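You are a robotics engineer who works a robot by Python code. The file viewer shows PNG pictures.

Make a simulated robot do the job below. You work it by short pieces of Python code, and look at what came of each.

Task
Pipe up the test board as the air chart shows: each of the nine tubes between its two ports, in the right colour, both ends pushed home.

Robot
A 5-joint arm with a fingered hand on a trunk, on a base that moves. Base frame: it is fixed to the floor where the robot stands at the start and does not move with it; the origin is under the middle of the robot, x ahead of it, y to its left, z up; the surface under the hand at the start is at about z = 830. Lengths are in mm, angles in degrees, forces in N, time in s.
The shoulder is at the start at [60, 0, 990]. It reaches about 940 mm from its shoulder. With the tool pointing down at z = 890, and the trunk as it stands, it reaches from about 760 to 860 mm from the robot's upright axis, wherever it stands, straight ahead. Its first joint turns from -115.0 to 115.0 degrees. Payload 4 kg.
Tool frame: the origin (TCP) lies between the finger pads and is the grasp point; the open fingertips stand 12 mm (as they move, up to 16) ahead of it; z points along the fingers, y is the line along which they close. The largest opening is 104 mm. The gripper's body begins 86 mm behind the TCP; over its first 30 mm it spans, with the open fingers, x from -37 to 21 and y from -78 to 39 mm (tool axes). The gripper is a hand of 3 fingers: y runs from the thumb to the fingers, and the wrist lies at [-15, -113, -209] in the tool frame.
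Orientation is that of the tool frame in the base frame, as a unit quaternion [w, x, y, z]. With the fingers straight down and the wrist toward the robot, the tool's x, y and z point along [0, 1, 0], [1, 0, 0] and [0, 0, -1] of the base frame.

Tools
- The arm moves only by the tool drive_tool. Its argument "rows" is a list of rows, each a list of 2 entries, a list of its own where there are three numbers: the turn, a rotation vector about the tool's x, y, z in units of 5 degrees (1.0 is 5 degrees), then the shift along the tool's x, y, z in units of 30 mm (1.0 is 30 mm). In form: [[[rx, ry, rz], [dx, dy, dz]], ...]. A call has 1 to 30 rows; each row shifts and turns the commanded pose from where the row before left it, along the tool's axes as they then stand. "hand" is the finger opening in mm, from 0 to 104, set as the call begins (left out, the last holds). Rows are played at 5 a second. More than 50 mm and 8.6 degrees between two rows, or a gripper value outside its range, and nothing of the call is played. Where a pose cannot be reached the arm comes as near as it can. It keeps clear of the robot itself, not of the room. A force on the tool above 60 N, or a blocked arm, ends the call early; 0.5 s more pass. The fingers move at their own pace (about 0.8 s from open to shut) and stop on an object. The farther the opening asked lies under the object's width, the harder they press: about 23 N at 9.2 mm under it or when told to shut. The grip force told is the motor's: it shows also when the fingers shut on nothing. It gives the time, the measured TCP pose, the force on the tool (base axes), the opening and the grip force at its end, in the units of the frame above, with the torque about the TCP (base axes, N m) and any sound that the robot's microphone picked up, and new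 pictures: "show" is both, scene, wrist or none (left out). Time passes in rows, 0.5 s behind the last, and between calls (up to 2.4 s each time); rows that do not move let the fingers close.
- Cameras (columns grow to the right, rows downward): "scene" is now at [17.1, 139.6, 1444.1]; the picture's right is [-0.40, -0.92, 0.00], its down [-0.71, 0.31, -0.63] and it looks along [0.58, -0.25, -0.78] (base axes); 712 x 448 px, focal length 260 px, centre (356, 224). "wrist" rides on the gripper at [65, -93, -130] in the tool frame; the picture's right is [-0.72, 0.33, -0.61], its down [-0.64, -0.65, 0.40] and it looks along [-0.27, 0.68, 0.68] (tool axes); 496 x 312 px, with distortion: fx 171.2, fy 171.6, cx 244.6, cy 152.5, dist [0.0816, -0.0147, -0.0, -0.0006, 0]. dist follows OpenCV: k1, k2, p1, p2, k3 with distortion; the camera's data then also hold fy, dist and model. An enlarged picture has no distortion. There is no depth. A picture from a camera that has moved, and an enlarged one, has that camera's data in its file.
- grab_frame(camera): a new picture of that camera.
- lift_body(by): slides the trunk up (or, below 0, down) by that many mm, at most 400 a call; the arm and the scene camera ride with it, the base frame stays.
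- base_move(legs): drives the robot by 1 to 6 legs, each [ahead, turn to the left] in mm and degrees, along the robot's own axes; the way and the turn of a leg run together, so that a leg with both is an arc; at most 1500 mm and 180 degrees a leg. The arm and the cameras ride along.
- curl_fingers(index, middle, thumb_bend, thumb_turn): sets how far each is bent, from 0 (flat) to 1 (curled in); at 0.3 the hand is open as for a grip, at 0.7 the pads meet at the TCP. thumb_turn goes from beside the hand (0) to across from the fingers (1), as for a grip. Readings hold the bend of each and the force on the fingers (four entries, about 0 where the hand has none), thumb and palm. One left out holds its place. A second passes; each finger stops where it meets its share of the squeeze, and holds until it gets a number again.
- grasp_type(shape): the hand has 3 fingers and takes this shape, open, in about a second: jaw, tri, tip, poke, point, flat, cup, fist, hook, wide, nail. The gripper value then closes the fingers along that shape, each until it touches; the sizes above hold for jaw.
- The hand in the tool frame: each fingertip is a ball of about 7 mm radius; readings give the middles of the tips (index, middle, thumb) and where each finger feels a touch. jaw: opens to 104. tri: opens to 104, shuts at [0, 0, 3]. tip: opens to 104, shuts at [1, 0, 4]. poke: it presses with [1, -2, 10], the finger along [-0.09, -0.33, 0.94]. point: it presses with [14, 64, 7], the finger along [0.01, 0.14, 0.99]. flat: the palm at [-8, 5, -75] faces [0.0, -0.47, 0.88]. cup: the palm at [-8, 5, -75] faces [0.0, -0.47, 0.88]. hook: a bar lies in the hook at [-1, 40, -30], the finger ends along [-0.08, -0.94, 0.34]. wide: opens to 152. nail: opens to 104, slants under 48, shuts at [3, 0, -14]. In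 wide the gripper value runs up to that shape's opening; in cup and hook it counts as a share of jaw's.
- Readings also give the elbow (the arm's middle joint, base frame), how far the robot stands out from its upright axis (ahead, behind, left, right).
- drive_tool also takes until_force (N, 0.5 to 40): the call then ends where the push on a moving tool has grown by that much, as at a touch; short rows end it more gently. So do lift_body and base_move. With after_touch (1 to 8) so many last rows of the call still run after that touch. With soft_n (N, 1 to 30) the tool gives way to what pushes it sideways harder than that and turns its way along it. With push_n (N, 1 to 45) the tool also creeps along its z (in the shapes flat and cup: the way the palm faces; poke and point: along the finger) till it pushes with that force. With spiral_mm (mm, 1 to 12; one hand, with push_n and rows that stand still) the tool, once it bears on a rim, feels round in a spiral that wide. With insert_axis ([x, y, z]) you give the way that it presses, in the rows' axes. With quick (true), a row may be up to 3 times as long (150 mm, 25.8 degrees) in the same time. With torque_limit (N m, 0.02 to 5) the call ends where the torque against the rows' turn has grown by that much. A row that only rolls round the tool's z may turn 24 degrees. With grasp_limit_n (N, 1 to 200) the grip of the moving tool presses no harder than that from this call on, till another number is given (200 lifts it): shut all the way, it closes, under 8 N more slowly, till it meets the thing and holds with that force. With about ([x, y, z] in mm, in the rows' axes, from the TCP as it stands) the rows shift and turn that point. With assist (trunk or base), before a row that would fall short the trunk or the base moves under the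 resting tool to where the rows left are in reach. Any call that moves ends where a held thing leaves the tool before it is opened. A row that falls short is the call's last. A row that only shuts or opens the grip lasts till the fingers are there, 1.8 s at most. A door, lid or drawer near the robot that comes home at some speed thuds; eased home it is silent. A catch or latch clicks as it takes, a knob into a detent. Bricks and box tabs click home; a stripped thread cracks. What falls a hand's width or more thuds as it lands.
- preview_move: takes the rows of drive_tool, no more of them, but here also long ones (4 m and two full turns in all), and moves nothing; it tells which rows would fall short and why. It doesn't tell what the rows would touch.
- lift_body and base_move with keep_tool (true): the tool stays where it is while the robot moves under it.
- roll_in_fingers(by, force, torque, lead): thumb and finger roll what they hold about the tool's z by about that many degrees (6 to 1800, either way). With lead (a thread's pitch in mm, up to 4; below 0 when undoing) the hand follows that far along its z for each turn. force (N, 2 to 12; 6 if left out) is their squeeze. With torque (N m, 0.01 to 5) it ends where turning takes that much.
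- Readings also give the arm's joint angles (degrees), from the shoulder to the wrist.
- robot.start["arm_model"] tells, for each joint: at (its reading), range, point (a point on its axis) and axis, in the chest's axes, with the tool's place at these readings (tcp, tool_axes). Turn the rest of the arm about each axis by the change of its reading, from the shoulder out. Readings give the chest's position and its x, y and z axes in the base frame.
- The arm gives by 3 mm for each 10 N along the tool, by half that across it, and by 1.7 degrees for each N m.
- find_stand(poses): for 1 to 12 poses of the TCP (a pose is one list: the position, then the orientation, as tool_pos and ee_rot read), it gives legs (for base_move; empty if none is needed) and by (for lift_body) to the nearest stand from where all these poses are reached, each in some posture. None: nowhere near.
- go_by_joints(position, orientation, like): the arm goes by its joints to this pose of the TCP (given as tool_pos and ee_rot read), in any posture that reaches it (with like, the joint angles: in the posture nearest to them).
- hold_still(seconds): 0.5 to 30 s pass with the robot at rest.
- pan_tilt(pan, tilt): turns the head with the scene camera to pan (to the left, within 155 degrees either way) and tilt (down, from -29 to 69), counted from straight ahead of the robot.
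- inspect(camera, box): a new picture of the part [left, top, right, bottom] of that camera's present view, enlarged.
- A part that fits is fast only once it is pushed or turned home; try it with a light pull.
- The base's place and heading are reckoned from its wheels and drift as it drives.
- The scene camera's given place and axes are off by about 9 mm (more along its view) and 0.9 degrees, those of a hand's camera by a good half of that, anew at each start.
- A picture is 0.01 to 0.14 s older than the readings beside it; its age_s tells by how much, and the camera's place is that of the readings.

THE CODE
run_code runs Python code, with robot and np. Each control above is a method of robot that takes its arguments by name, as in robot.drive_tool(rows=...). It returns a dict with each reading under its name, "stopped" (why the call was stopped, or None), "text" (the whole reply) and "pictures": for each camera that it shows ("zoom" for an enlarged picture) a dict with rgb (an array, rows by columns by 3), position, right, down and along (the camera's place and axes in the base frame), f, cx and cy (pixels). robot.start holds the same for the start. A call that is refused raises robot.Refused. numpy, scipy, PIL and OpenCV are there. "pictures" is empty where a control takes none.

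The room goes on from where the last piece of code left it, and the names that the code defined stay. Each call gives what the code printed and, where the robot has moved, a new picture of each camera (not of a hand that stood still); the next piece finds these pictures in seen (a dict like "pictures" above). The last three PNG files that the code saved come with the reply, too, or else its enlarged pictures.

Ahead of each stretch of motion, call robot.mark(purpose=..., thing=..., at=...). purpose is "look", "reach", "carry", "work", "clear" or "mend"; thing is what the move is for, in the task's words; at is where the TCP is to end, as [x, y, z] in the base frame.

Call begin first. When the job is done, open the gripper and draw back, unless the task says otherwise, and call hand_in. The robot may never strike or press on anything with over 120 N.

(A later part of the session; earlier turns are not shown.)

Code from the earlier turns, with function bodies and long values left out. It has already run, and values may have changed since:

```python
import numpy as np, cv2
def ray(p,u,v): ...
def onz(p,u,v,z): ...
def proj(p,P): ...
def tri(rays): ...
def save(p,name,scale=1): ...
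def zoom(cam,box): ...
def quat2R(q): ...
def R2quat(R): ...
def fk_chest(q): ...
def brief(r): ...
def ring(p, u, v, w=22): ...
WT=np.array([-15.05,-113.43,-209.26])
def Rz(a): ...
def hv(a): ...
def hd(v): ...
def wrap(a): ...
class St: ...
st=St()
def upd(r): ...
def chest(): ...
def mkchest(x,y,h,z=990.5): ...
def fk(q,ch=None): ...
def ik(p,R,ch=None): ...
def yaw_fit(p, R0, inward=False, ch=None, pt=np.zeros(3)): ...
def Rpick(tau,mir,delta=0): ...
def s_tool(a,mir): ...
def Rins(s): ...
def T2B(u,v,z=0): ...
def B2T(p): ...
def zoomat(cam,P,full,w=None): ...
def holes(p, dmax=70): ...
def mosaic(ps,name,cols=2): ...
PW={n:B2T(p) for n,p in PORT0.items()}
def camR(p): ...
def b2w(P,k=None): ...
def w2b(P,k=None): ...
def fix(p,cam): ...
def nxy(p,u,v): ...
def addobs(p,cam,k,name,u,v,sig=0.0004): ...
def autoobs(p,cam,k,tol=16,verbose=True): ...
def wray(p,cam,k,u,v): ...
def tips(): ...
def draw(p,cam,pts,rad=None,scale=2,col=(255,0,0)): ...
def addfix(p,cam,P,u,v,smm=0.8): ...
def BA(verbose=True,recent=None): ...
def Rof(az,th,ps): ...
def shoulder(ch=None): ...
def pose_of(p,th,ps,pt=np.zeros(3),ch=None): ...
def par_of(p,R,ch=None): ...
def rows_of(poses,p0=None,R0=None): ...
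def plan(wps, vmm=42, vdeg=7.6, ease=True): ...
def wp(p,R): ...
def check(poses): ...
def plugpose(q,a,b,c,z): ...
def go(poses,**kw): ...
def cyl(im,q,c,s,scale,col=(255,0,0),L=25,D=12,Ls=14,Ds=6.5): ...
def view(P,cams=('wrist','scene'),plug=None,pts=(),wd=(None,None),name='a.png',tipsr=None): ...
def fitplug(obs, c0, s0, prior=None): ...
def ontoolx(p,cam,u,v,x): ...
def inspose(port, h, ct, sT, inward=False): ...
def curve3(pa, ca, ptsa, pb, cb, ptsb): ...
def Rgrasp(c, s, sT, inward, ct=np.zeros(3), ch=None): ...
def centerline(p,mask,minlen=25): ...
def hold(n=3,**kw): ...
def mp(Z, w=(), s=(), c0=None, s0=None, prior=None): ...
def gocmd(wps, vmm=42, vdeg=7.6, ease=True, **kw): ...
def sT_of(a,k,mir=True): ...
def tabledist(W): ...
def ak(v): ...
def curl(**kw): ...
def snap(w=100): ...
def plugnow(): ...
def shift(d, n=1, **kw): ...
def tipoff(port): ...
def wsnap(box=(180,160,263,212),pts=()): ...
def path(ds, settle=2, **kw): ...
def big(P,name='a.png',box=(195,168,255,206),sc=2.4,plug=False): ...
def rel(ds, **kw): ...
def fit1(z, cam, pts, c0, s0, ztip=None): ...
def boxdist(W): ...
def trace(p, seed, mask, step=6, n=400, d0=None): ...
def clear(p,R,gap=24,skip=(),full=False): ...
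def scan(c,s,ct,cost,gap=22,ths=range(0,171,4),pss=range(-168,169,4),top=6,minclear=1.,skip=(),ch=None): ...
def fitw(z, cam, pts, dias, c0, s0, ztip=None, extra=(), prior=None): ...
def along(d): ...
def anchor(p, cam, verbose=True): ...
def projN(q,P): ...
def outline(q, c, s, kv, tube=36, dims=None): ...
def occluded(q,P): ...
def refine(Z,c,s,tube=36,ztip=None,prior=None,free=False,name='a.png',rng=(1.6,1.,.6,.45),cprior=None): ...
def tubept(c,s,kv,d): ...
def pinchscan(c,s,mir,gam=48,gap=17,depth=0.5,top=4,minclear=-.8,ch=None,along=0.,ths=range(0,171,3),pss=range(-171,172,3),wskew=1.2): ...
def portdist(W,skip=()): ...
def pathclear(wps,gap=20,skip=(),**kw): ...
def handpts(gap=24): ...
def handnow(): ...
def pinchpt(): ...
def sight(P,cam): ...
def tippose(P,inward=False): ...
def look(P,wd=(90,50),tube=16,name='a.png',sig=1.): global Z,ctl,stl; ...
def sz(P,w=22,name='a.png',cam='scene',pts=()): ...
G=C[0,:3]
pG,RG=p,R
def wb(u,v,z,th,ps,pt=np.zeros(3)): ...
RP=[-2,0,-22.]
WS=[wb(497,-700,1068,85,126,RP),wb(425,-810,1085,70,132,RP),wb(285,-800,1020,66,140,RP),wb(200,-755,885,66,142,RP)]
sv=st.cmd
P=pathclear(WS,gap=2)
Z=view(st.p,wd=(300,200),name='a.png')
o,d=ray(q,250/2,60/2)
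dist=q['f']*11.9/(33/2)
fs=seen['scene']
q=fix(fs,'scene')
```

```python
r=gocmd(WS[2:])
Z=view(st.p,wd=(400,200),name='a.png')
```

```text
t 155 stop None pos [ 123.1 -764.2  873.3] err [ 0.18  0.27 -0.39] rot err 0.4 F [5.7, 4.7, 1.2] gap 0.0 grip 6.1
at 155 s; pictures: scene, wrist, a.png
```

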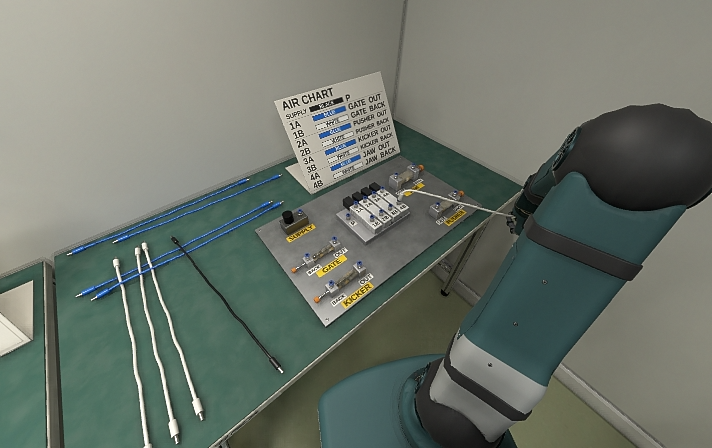

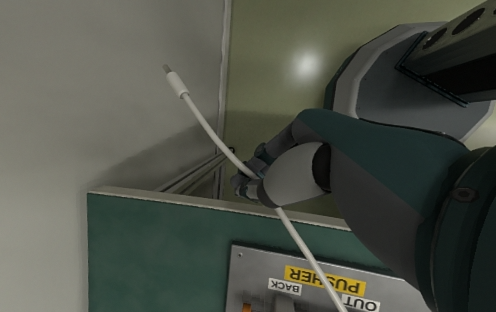

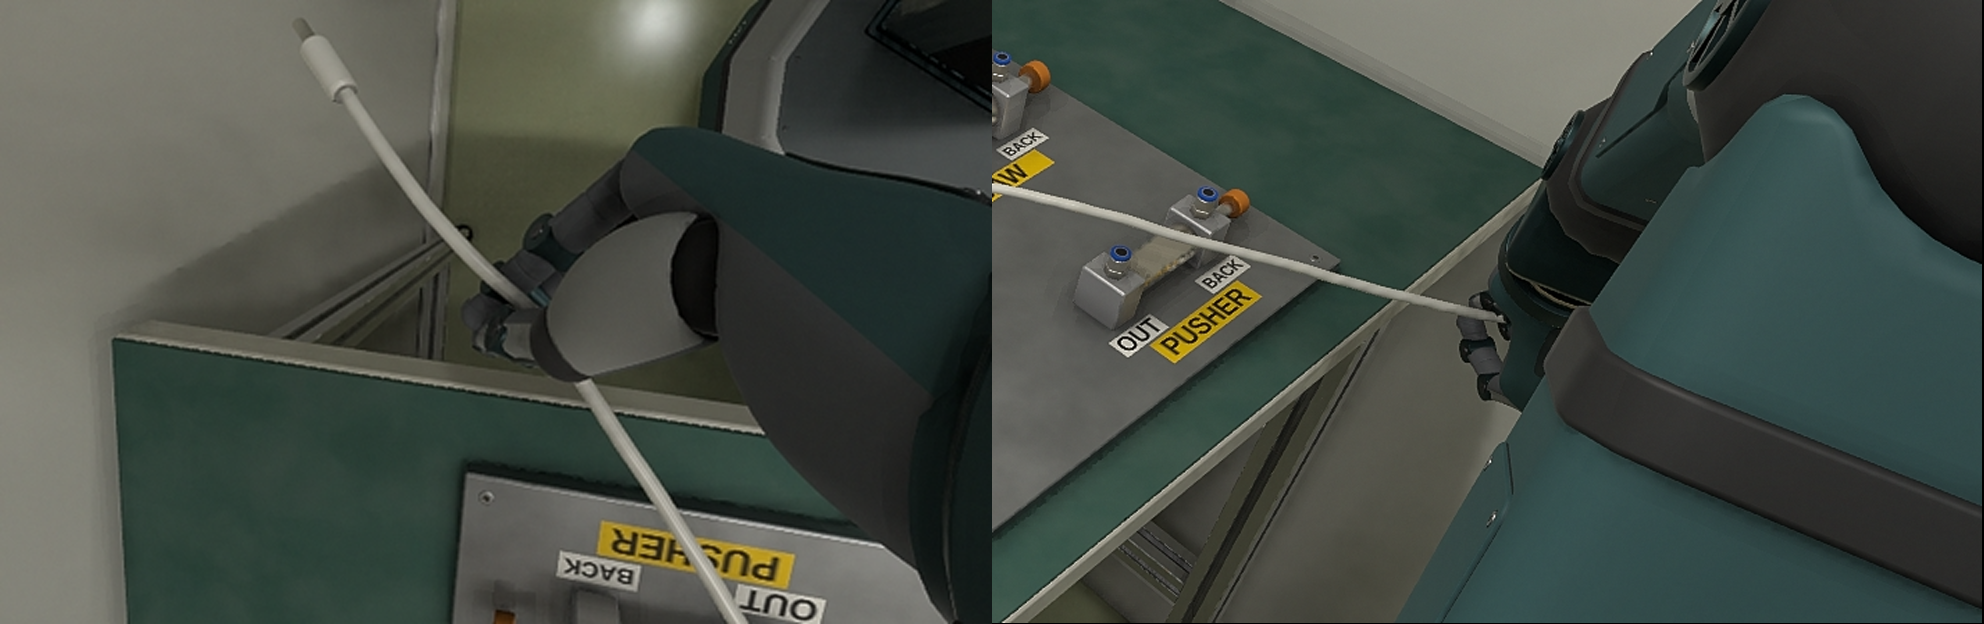

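```python
robot.mark(purpose='clear',thing='white tube 4B - JAW BACK',at=(st.p-st.R[:,2]*80).tolist())
r=hold(2,hand=45)
W=[np.r_[st.p-st.R[:,2]*45+[0,0,-28],62,130],np.r_[st.p-st.R[:,2]*90+[0,0,-35],55,112]]
P=pathclear(W,gap=45)
r=gocmd(W)
Z=view(st.p+st.R[:,2]*80,wd=(400,200),name='a.png')
```

```text
t 157 None gap 44.3 grip 0.0 [0.0, 0.0, 0.0, 0.1, 0.0, 0.1] [[6.0, 30.0, 4.1], [-11.2, 29.5, 4.1], [0.8, -30.5, 3.3]] None [1.87, 0.95, 0.31]
n 6 all ok True qmin [ 48.  10.   0. 115.   0.   3. 112.] qmax [ 53.  20.   0. 131.   0.  19. 138.]
[67.0, 75.2, 82.6, 91.9, 99.3, 102.8]
t 158 stop None pos [  77.8 -702.7  887. ] err [-0.51 -0.37  1.19] rot err 0.5 F [0.1, 0.7, 0.5] gap 44.3 grip 0.0
at 159 s; pictures: scene, wrist, a.png
```

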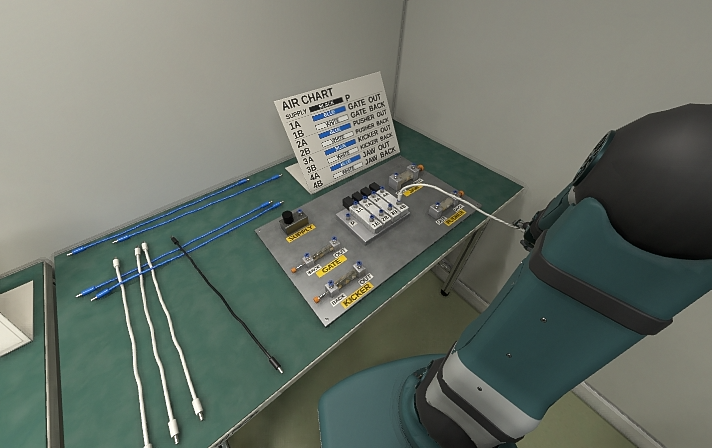

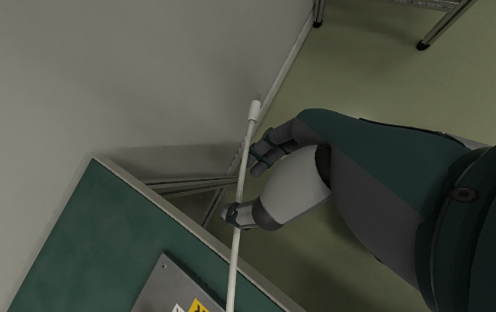

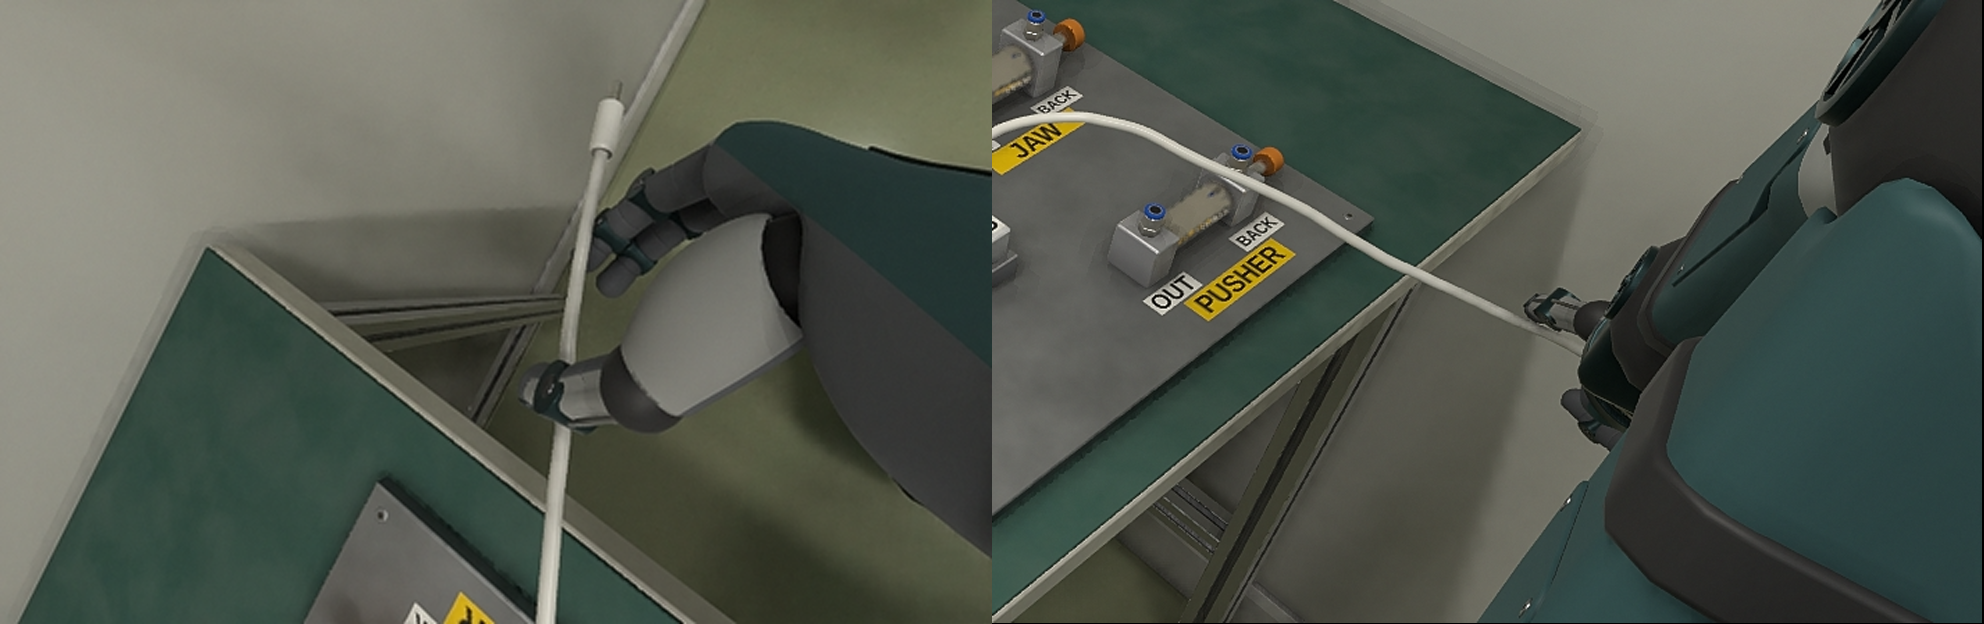

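```python
pw=[(546,615),(551,560),(556,500),(562,440),(568,350),(574,300),(581,250),(590,200),(600,158)]
ps_=[(1200,163),(1260,190),(1310,212),(1360,245),(1410,270),(1470,297),(1530,327),(1580,352)]
C=curve3(Z['wrist'],'wrist',[(u/2,v/2) for u,v in pw],Z['scene'],'scene',[((u-992)/1.39,v/1.39) for u,v in ps_])
for x in C: print(x[3].round(1),b2w(x[:3]),st.R.T@(x[:3]-st.p))
q=fix(Z['wrist'],'wrist');z=zoomat('wrist',onz(q,304,62,800),fix(seen['wrist'],'wrist'),70);save(z,'a.png',2)
```

```text
0.1 [ 238.09 -671.52  914.5 ] [-38.1  -83.75  14.05]
0.0 [ 225.36 -678.02  911.52] [-31.39 -71.21  10.8 ]
0.2 [ 210.64 -685.72  907.86] [-23.59 -56.5    7.25]
0.0 [ 195.47 -694.    902.71] [-16.02 -40.37   4.49]
0.1 [ 170.2  -709.02  893.38] [ -2.82 -12.72   0.97]
1.4 [ 155.42 -717.77  887.35] [ 4.56  3.83 -0.8 ]
10.9 [ 146.71 -726.26  880.55] [ 9.85 16.48  1.65]
21.1 [ 136.69 -726.96  885.62] [15.56 20.45 -7.18]
29.2 [ 129.16 -719.78  900.32] [ 19.49  14.49 -23.73]
at 159 s; pictures: a.png
```

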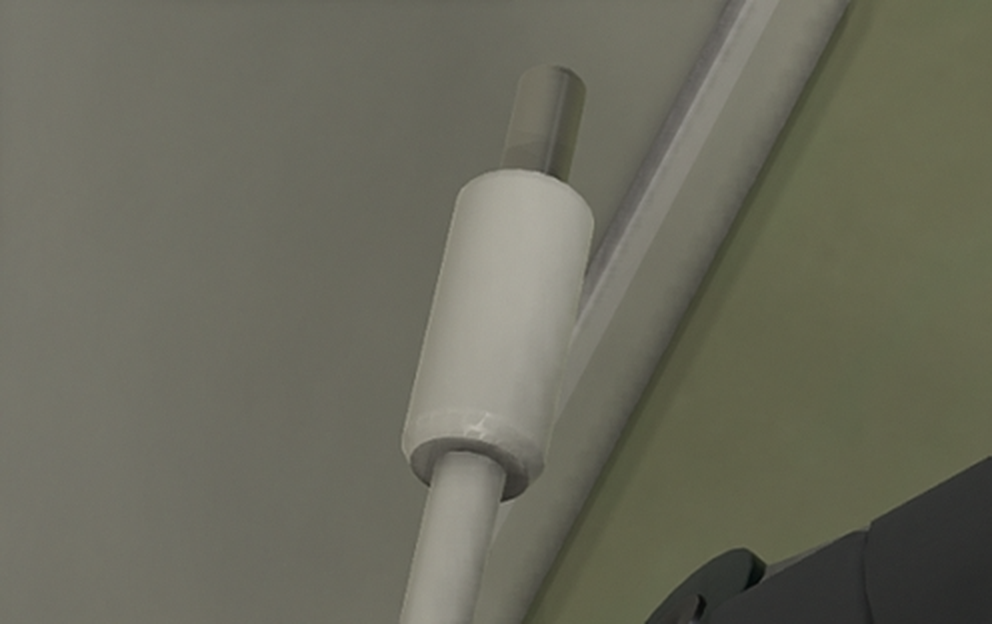

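```python
z_=st.R[:,2]
W=[np.r_[st.p-z_*28+[0,0,-16],55,108],np.r_[st.p-z_*45+[0,0,-10],55,80],wb(120,-680,880,50,35)]
print([b2w(w[:3]) for w in W]);P=pathclear(W,gap=30)
robot.mark(purpose='reach',thing='white tube plug for JAW BACK',at=w2b(np.array([130,-750,770.])).tolist())
r=gocmd(W,hand=30)
Z=view(w2b(np.array([140,-750,770.])),wd=(400,200),name='a.png')
```

```text
[array([ 141.42, -698.42,  885.64]), array([ 130.27, -689.16,  900.52]), array([ 120., -680.,  880.])]
n 12 all ok True qmin [ 55.   4.   0. 133.   0.  -1.  35.] qmax [ 58.   8.   0. 135.   0.   8. 109.]
[117.0, 123.0, 127.4, 130.9, 132.9, 134.2, 135.3, 136.2, 136.9, 137.2, 137.2, 137.2]
t 160 stop stopped in row 7: the held thing left the tool; the commanded pose is now the measured one pos [  48.3 -674.3  902.8] err [ 6.56 -9.22 22.8 ] rot err 41.0 F [-0.2, -0.3, -0.6] gap 27.7 grip 0.0
at 160 s; pictures: scene, wrist, a.png
```

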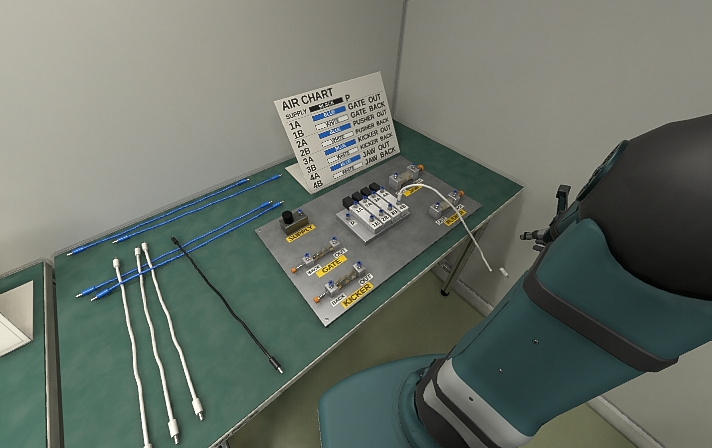

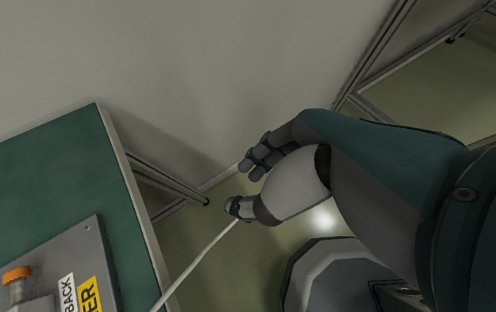

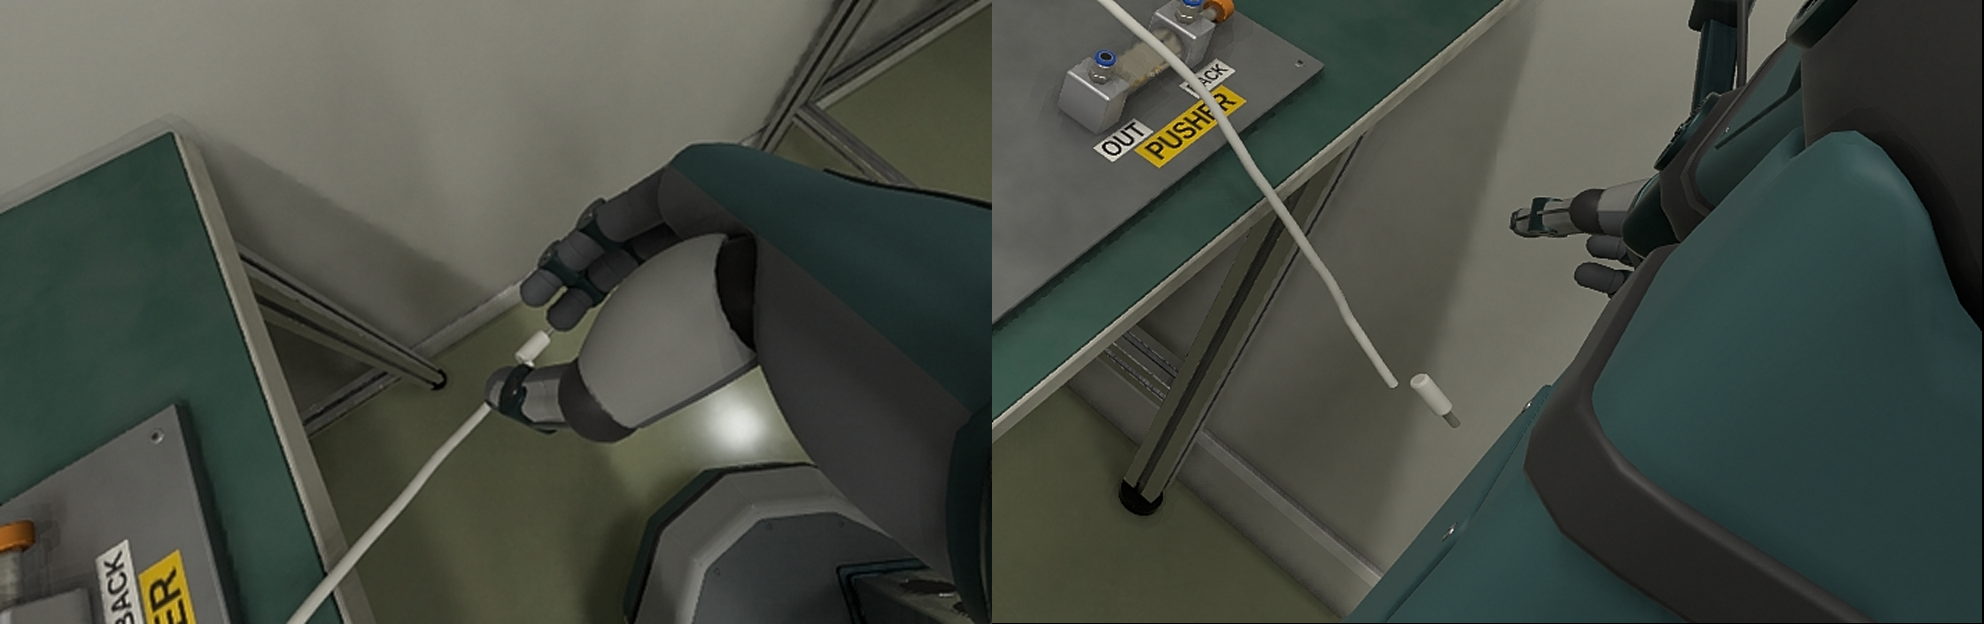

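```python
c0,e=tri([ray(fix(Z['wrist'],'wrist'),533/2,347/2),ray(fix(Z['scene'],'scene'),(1430-992)/1.39,393/1.39)]);print(b2w(c0),e)
Z=view(c0,wd=(120,70),name='a.png')
```

```text
[ 129.35 -727.94  703.67] [8.220954780270638, 8.220954780270663]
at 163 s; pictures: a.png
```

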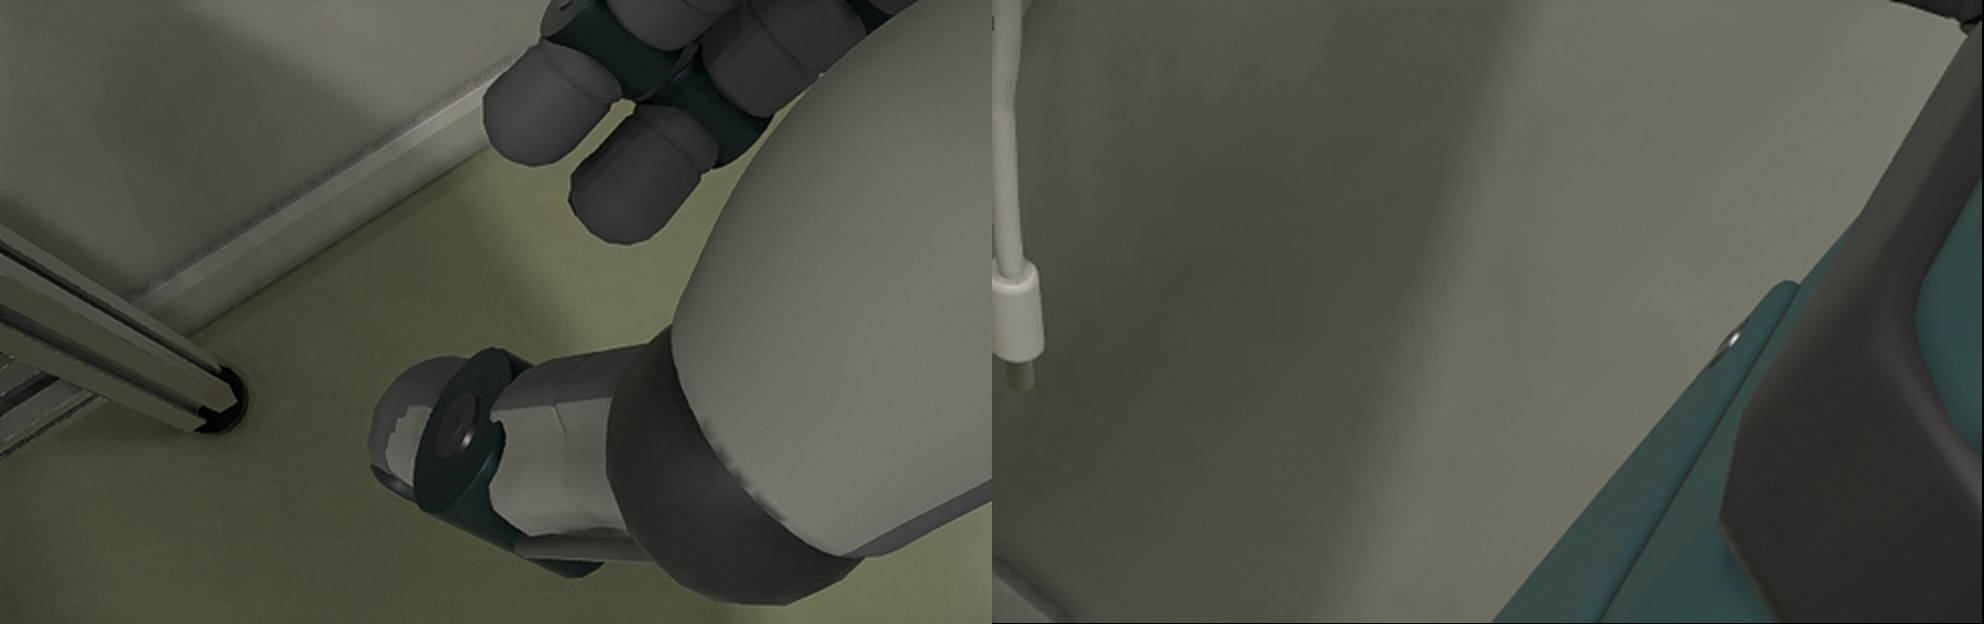

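```python
Z=view(w2b(np.array([220,-680,720.])),wd=(400,200),name='a.png')
```

```text
at 163 s; pictures: a.png
```

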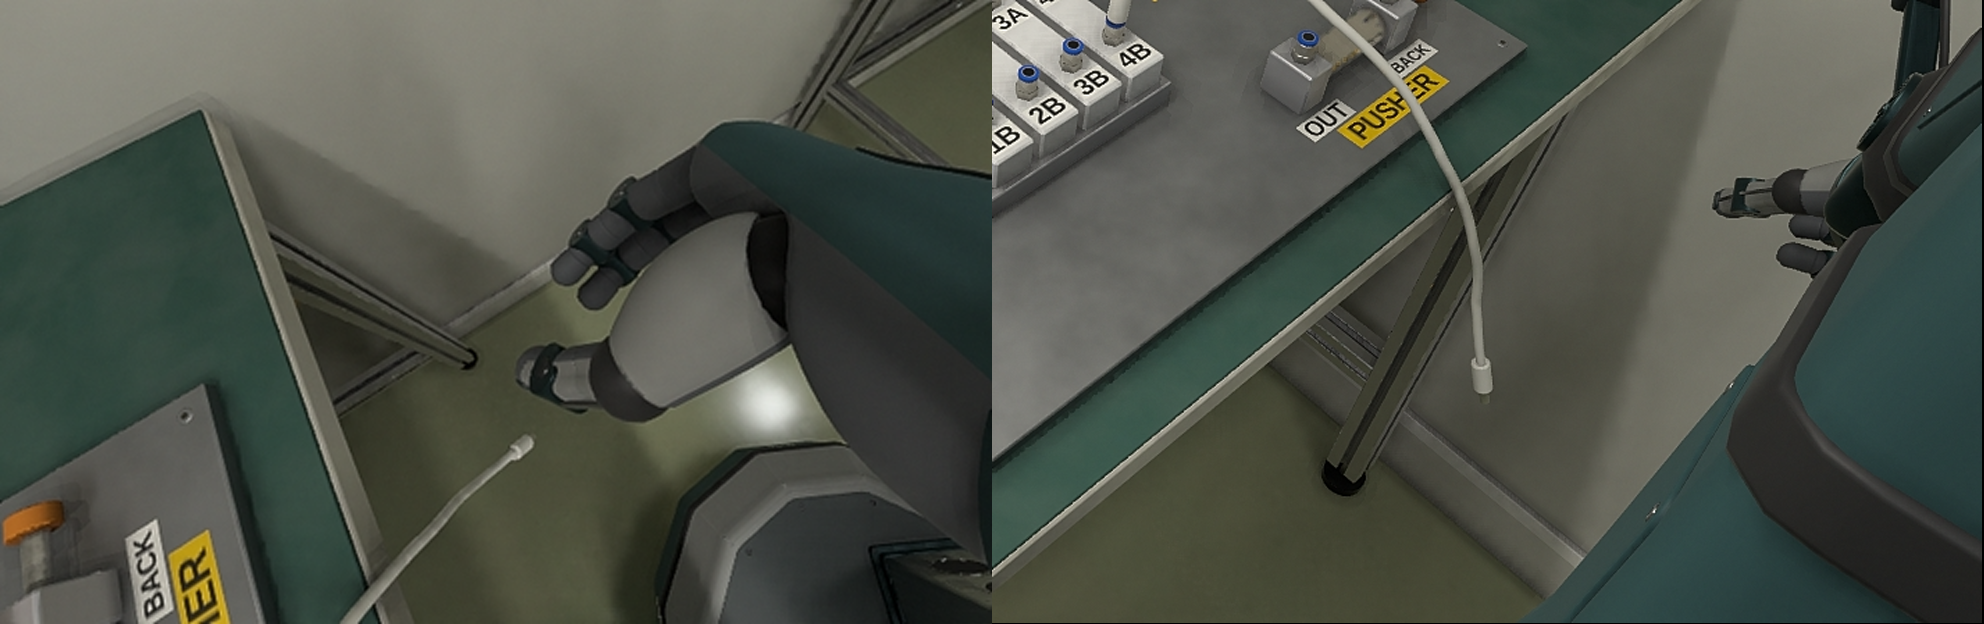

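```python
def tri2(Z,w,s): 
    c,e=tri([ray(fix(Z['wrist'],'wrist'),w[0]/2,w[1]/2),ray(fix(Z['scene'],'scene'),(s[0]-992)/1.39,s[1]/1.39)]);print('board',b2w(c),'err',np.round(e,1));return c
c0=tri2(Z,(521,447),(1482,377))
pw=[(350,615),(380,580),(420,540),(455,503),(485,475),(508,457)]
ps_=[(1400,80),(1425,125),(1450,170),(1470,215),(1478,260),(1476,300),(1481,362)]
C=curve3(Z['wrist'],'wrist',[(u/2,v/2) for u,v in pw],Z['scene'],'scene',[((u-992)/1.39,v/1.39) for u,v in ps_])
for x in C: print(x[3].round(1),b2w(x[:3]))
Z=view(c0,wd=(60,50),name='b.png')
s0=c0-C[-2,:3];s0/=np.linalg.norm(s0)
c,s,kv=refine(Z,c0,s0,tube=24,name='a.png',rng=(2.5,1.6,1,.6,.45))
print(b2w(c),s,hd(c-shoulder()),np.linalg.norm((c-shoulder())[:2]))
```

```text
board [ 202.51 -671.58  673.78] err [0.3 0.3]
0.1 [ 270.29 -644.67  842.74]
0.1 [ 261.65 -649.28  828.18]
0.0 [ 248.41 -654.14  805.35]
0.1 [ 236.08 -660.75  771.66]
0.0 [ 224.07 -666.51  729.31]
0.2 [ 211.24 -669.57  697.03]
cost 12 n [57, 56] c [ 125.21 -665.61  675.2 ] hd -172 pitch -67 sd [0.05 0.03 0.14] [0.1 0.2] 
[ 203.07 -671.83  675.2 ] [-0.39 -0.06 -0.92] -77.02040795790141 476.04298879022184
at 163 s; pictures: b.png, a.png
```

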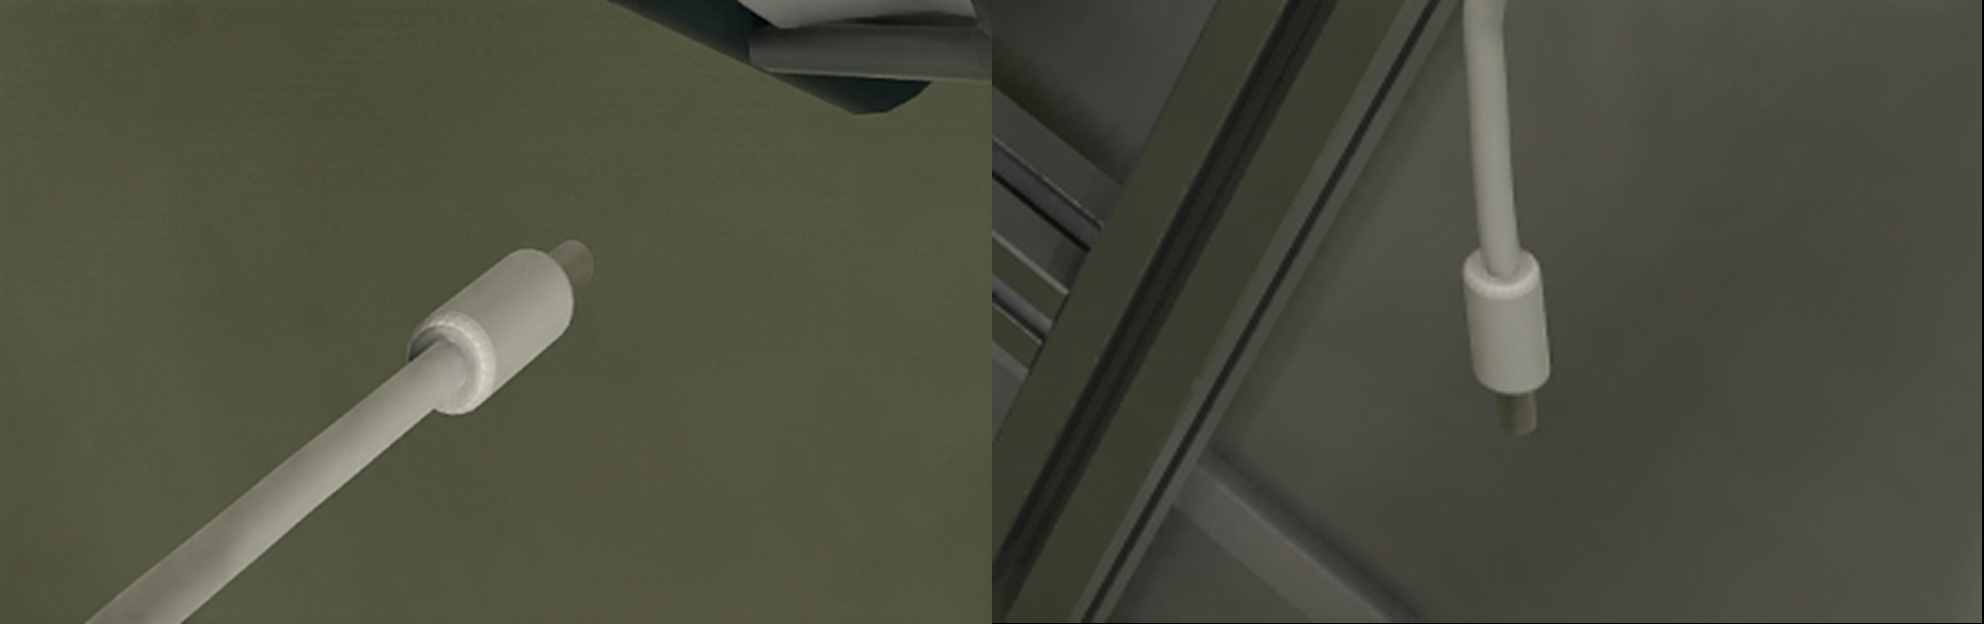

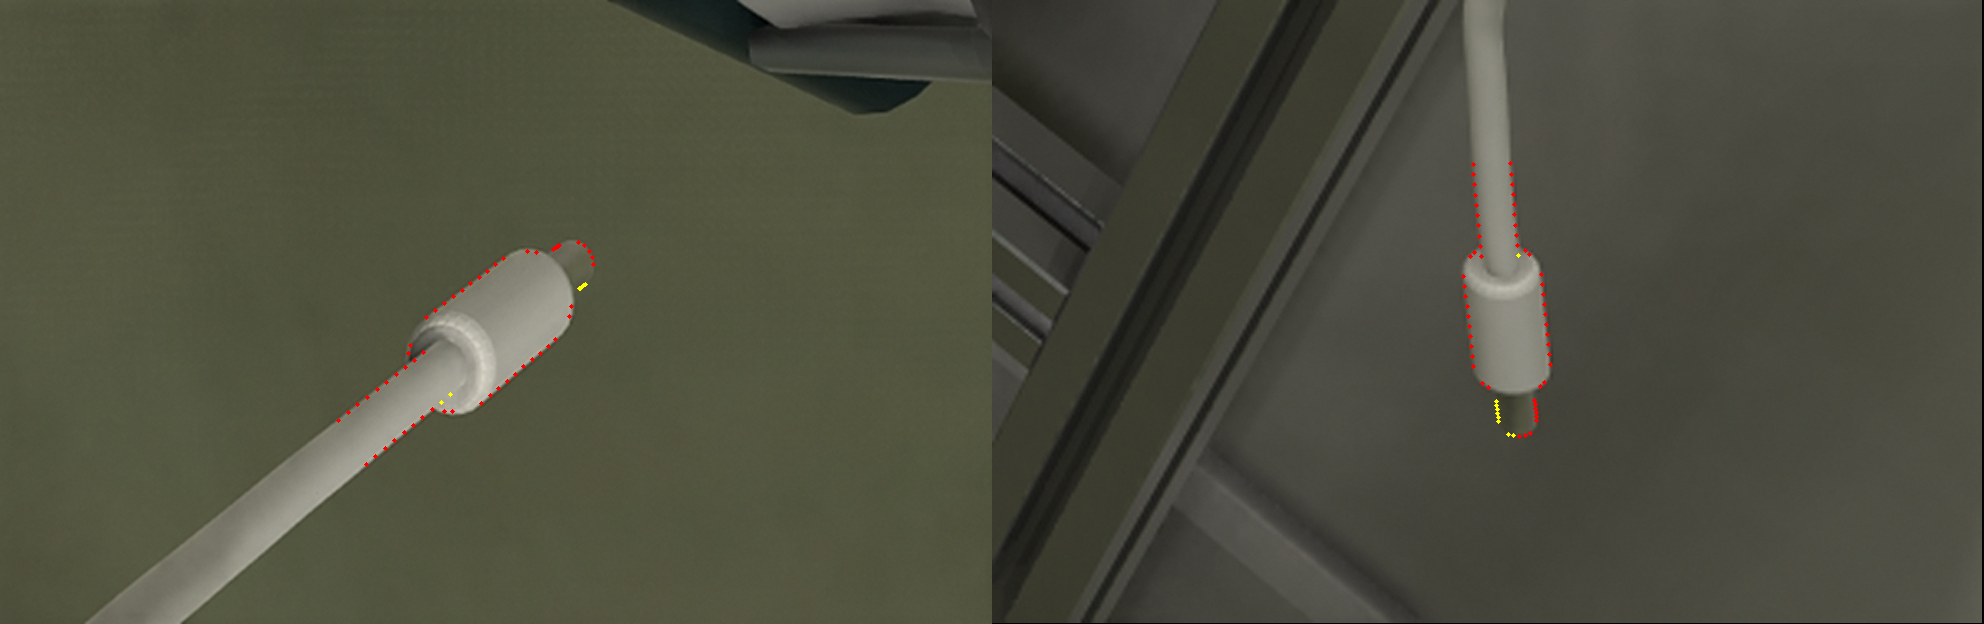

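```python
def ctg(a,mir,along=3.5): return np.array([-2.5,.7,3.7])+along*s_tool(a,mir)
for mir in (True,False):
    sg=1 if mir else -1
    res=scan(c,s,ctg(29,mir),lambda a,k,th,ps:abs(a-29*sg)+abs(k),gap=30,ths=range(10,100,2),pss=range(-170,171,2),top=3)
    pi_,Ri=inspose('JB',5,ctg(29,mir),s_tool(29,mir));print('ins',par_of(pi_,Ri),ik(pi_,Ri)[2],clear(pi_-[0,0,19],Ri,10,skip=('JB',)),'cam',b2w(pi_+Ri@[65,-93,-130]))
    if mir: RES=res
```

```text
e 21.0 th 74 ps -116 a 29 k 21 (1.8, [-12.0, 36.0, -72.0]) [  39.   40.    0.  120.    0.    4. -116.]
e 22.4 th 74 ps -118 a 30 k 22 (3.5, [-12.0, 36.0, -72.0]) [  39.   40.    0.  120.    0.    4. -118.]
e 22.5 th 76 ps -116 a 27 k 21 (1.3, [-12.0, 36.0, -72.0]) [  39.   40.    0.  118.    0.    7. -116.]
ins (np.float64(44.30911210568988), np.float64(-42.65641959532989)) True (22.3, [6.0, 14.0, 8.0]) cam [ 480.8  -572.49 1017.87]
e 4.8 th 46 ps 10 a -30 k -4 (1.7, [68.0, -100.0, -137.0]) [ 46.  41.   0. 131.   0. -37.  10.]
e 5.2 th 46 ps 8 a -29 k -5 (2.0, [68.0, -100.0, -137.0]) [ 46.  41.   0. 131.   0. -36.   8.]
e 5.2 th 46 ps 12 a -31 k -3 (1.5, [68.0, -100.0, -137.0]) [ 46.  41.   0. 131.   0. -37.  12.]
ins (np.float64(44.30911210568988), np.float64(42.64142829909282)) True (22.3, [-11.0, 14.0, 8.0]) cam [ 528.85 -619.76 1083.32]
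at 163 s; pictures: none, as the robot has not moved
```

```python
res=scan(c,s,ctg(32,False),lambda a,k,th,ps:abs(a+30)*.7+abs(k),gap=30,ths=range(10,120,2),pss=range(-170,171,2),top=4,minclear=14)
res2=scan(c,s,ctg(32,True),lambda a,k,th,ps:abs(a-30)*.7+abs(k),gap=30,ths=range(10,170,2),pss=range(-170,171,2),top=4,minclear=12)
```

```text
e 14.4 th 34 ps 36 a -50 k -0 (15.3, [68.0, -100.0, -137.0]) [ 48.  48.   0. 136.   0. -60.  36.]
e 14.6 th 36 ps 36 a -49 k 1 (14.0, [68.0, -100.0, -137.0]) [ 48.  47.   0. 136.   0. -57.  36.]
e 14.8 th 34 ps 34 a -49 k -2 (14.2, [68.0, -100.0, -137.0]) [ 48.  48.   0. 136.   0. -60.  34.]
e 15.8 th 34 ps 38 a -51 k 1 (16.4, [68.0, -100.0, -137.0]) [ 48.  49.   0. 136.   0. -61.  38.]
e 22.1 th 114 ps 160 a 31 k 21 (12.3, [-15.0, -66.0, -146.0]) [ 44.  52.   0.  90.   0.  62. 160.]
e 22.5 th 112 ps 162 a 30 k 22 (12.9, [-15.0, -66.0, -146.0]) [ 44.  51.   0.  93.   0.  59. 162.]
e 22.9 th 120 ps 152 a 35 k 19 (12.2, [-15.0, -66.0, -146.0]) [ 45.  56.   0.  84.   0.  71. 152.]
e 22.9 th 118 ps 154 a 34 k 20 (12.7, [-15.0, -66.0, -146.0]) [ 44.  54.   0.  86.   0.  68. 154.]
at 163 s; pictures: none, as the robot has not moved
```

```python
res=scan(c,s,ctg(38,False),lambda a,k,th,ps:abs(a+38)*1.5+abs(k),gap=30,ths=range(20,70,1),pss=range(-10,50,1),top=2,minclear=5)
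pG,RG,th,ps=res[0]
W=[np.r_[pG-RG[:,2]*120+[-25,0,10],th+6,ps+15],np.r_[pG-RG[:,2]*45+[-4,0,0],th,ps]]
P=pathclear(W,gap=30);print([b2w(w[:3]) for w in W],b2w(pG))
el=[np.linalg.norm((p+R@WT-st.cp)[:2]) for p,R in P+[(pG,RG)]];print(np.round(el),[round((p+R@WT)[2]) for p,R in P])
print(robot.preview_move(rows=rows_of(P+[(pG,RG)]))['text'])
```

```text
e 3.2 th 42 ps 24 a -40 k -1 (5.0, [68.0, -100.0, -137.0]) [ 47.  43.   0. 133.   0. -45.  24.]
e 3.4 th 41 ps 21 a -38 k -3 (5.1, [68.0, -100.0, -137.0]) [ 47.  44.   0. 134.   0. -46.  21.]
n 10 all ok True qmin [ 49.   4.   0. 134.   0. -41.  24.] qmax [ 58.  34.   0. 142.   0.   7.  72.]
[133.8, 127.8, 120.6, 113.9, 109.1, 105.3, 98.0, 66.1, 39.0, 27.1]
[array([ 145.08, -654.85,  805.74]), array([ 188.27, -663.9 ,  725.03])] [ 205.62 -670.23  682.6 ]
[361. 352. 346. 342. 339. 337. 337. 341. 346. 348. 361.] [1088, 1077, 1061, 1042, 1020, 997, 970, 939, 914, 902]
every row is in reach
fingertips at the last pose, as now bent (base frame): [[132.0, -688.0, 684.0], [116.0, -686.0, 678.0], [134.0, -643.0, 676.0]]
at 163 s; pictures: scene, wrist
```

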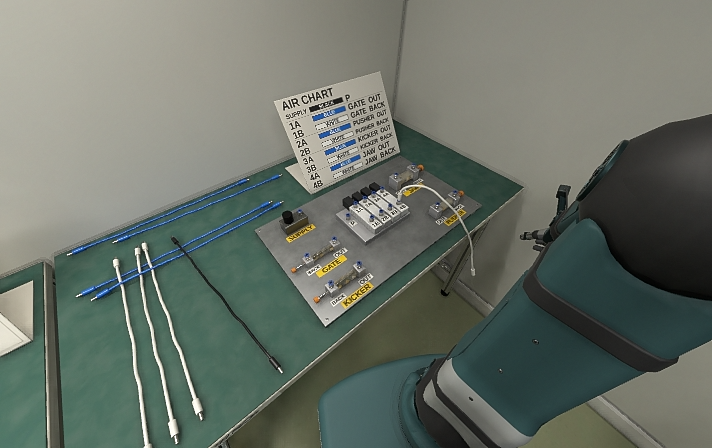

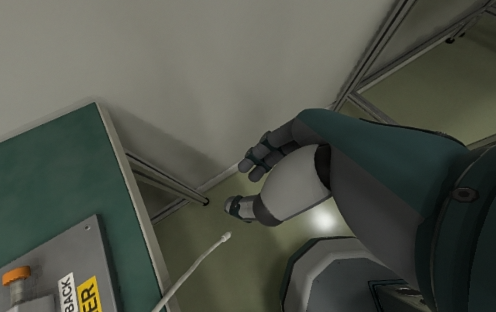

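```python
robot.mark(purpose='reach',thing='white tube plug for JAW BACK',at=pG.tolist())
r=gocmd(W)
Z=view(c,wd=(110,90),name='a.png',plug=(c,s))
```

```text
t 166 stop None pos [ 112.9 -655.5  725.5] err [1.59 0.68 0.47] rot err 0.4 F [-0.8, -0.3, -0.4] gap 27.7 grip 0.1
at 166 s; pictures: scene, wrist, a.png
```

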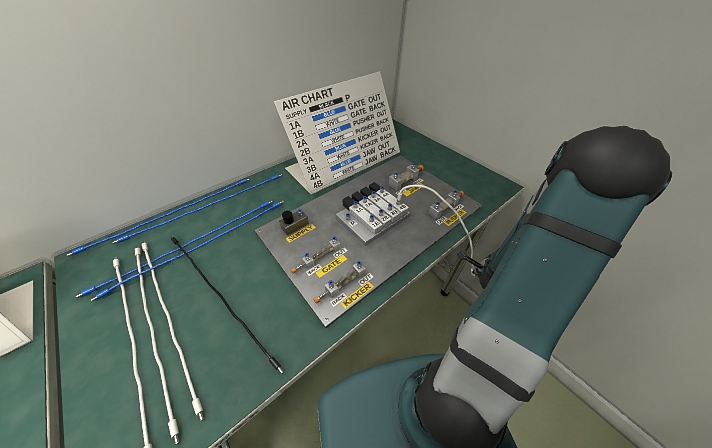

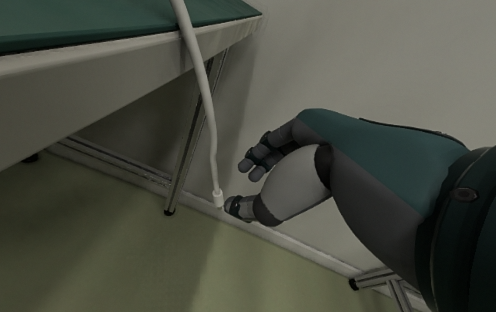

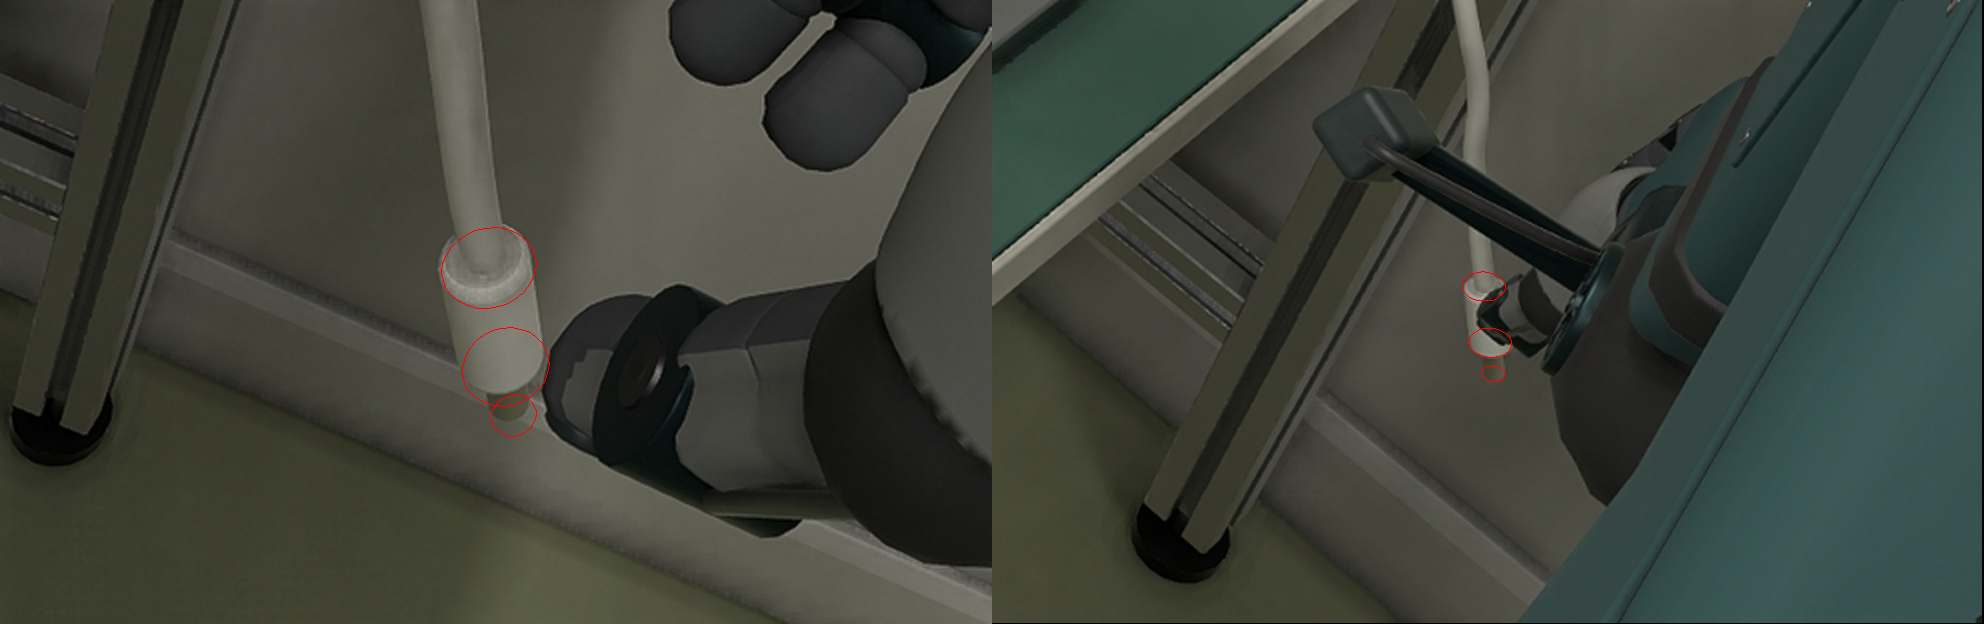

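```python
c2,s2,kv=refine(Z,c,s,tube=24,name=None,cprior=(c,1.5));print(c2-c)
c,s=c2,s2
a_,k_=ak(RG.T@s);print(a_,k_)
pG,RG=pose_of(c,th,ps,ctg(40,False,3.))
r=gocmd([np.r_[pG,th,ps]],vmm=25,hand=22)
print(st.R.T@(c-st.p),ctg(40,False,3.))
Z=view(c,wd=(90,70),name='a.png',plug=(c,s))
```

```text
cost 25 n [59, 33] c [ 125.52 -669.29  671.48] hd -176 pitch -67 sd [0.11 0.26 0.39] [0.6 0.7] 
[ 0.31 -3.68 -3.72]
-40.44661205043933 -2.059329939821632
t 167 stop None pos [ 128.7 -669.9  678.2] err [ 0.56 -1.88 -0.17] rot err 0.5 F [-0.1, -0.3, 0.5] gap 20.8 grip 0.1
[-5.15 -0.99  5.31] [-4.43  0.7   6.  ]
at 167 s; pictures: scene, wrist, a.png
```

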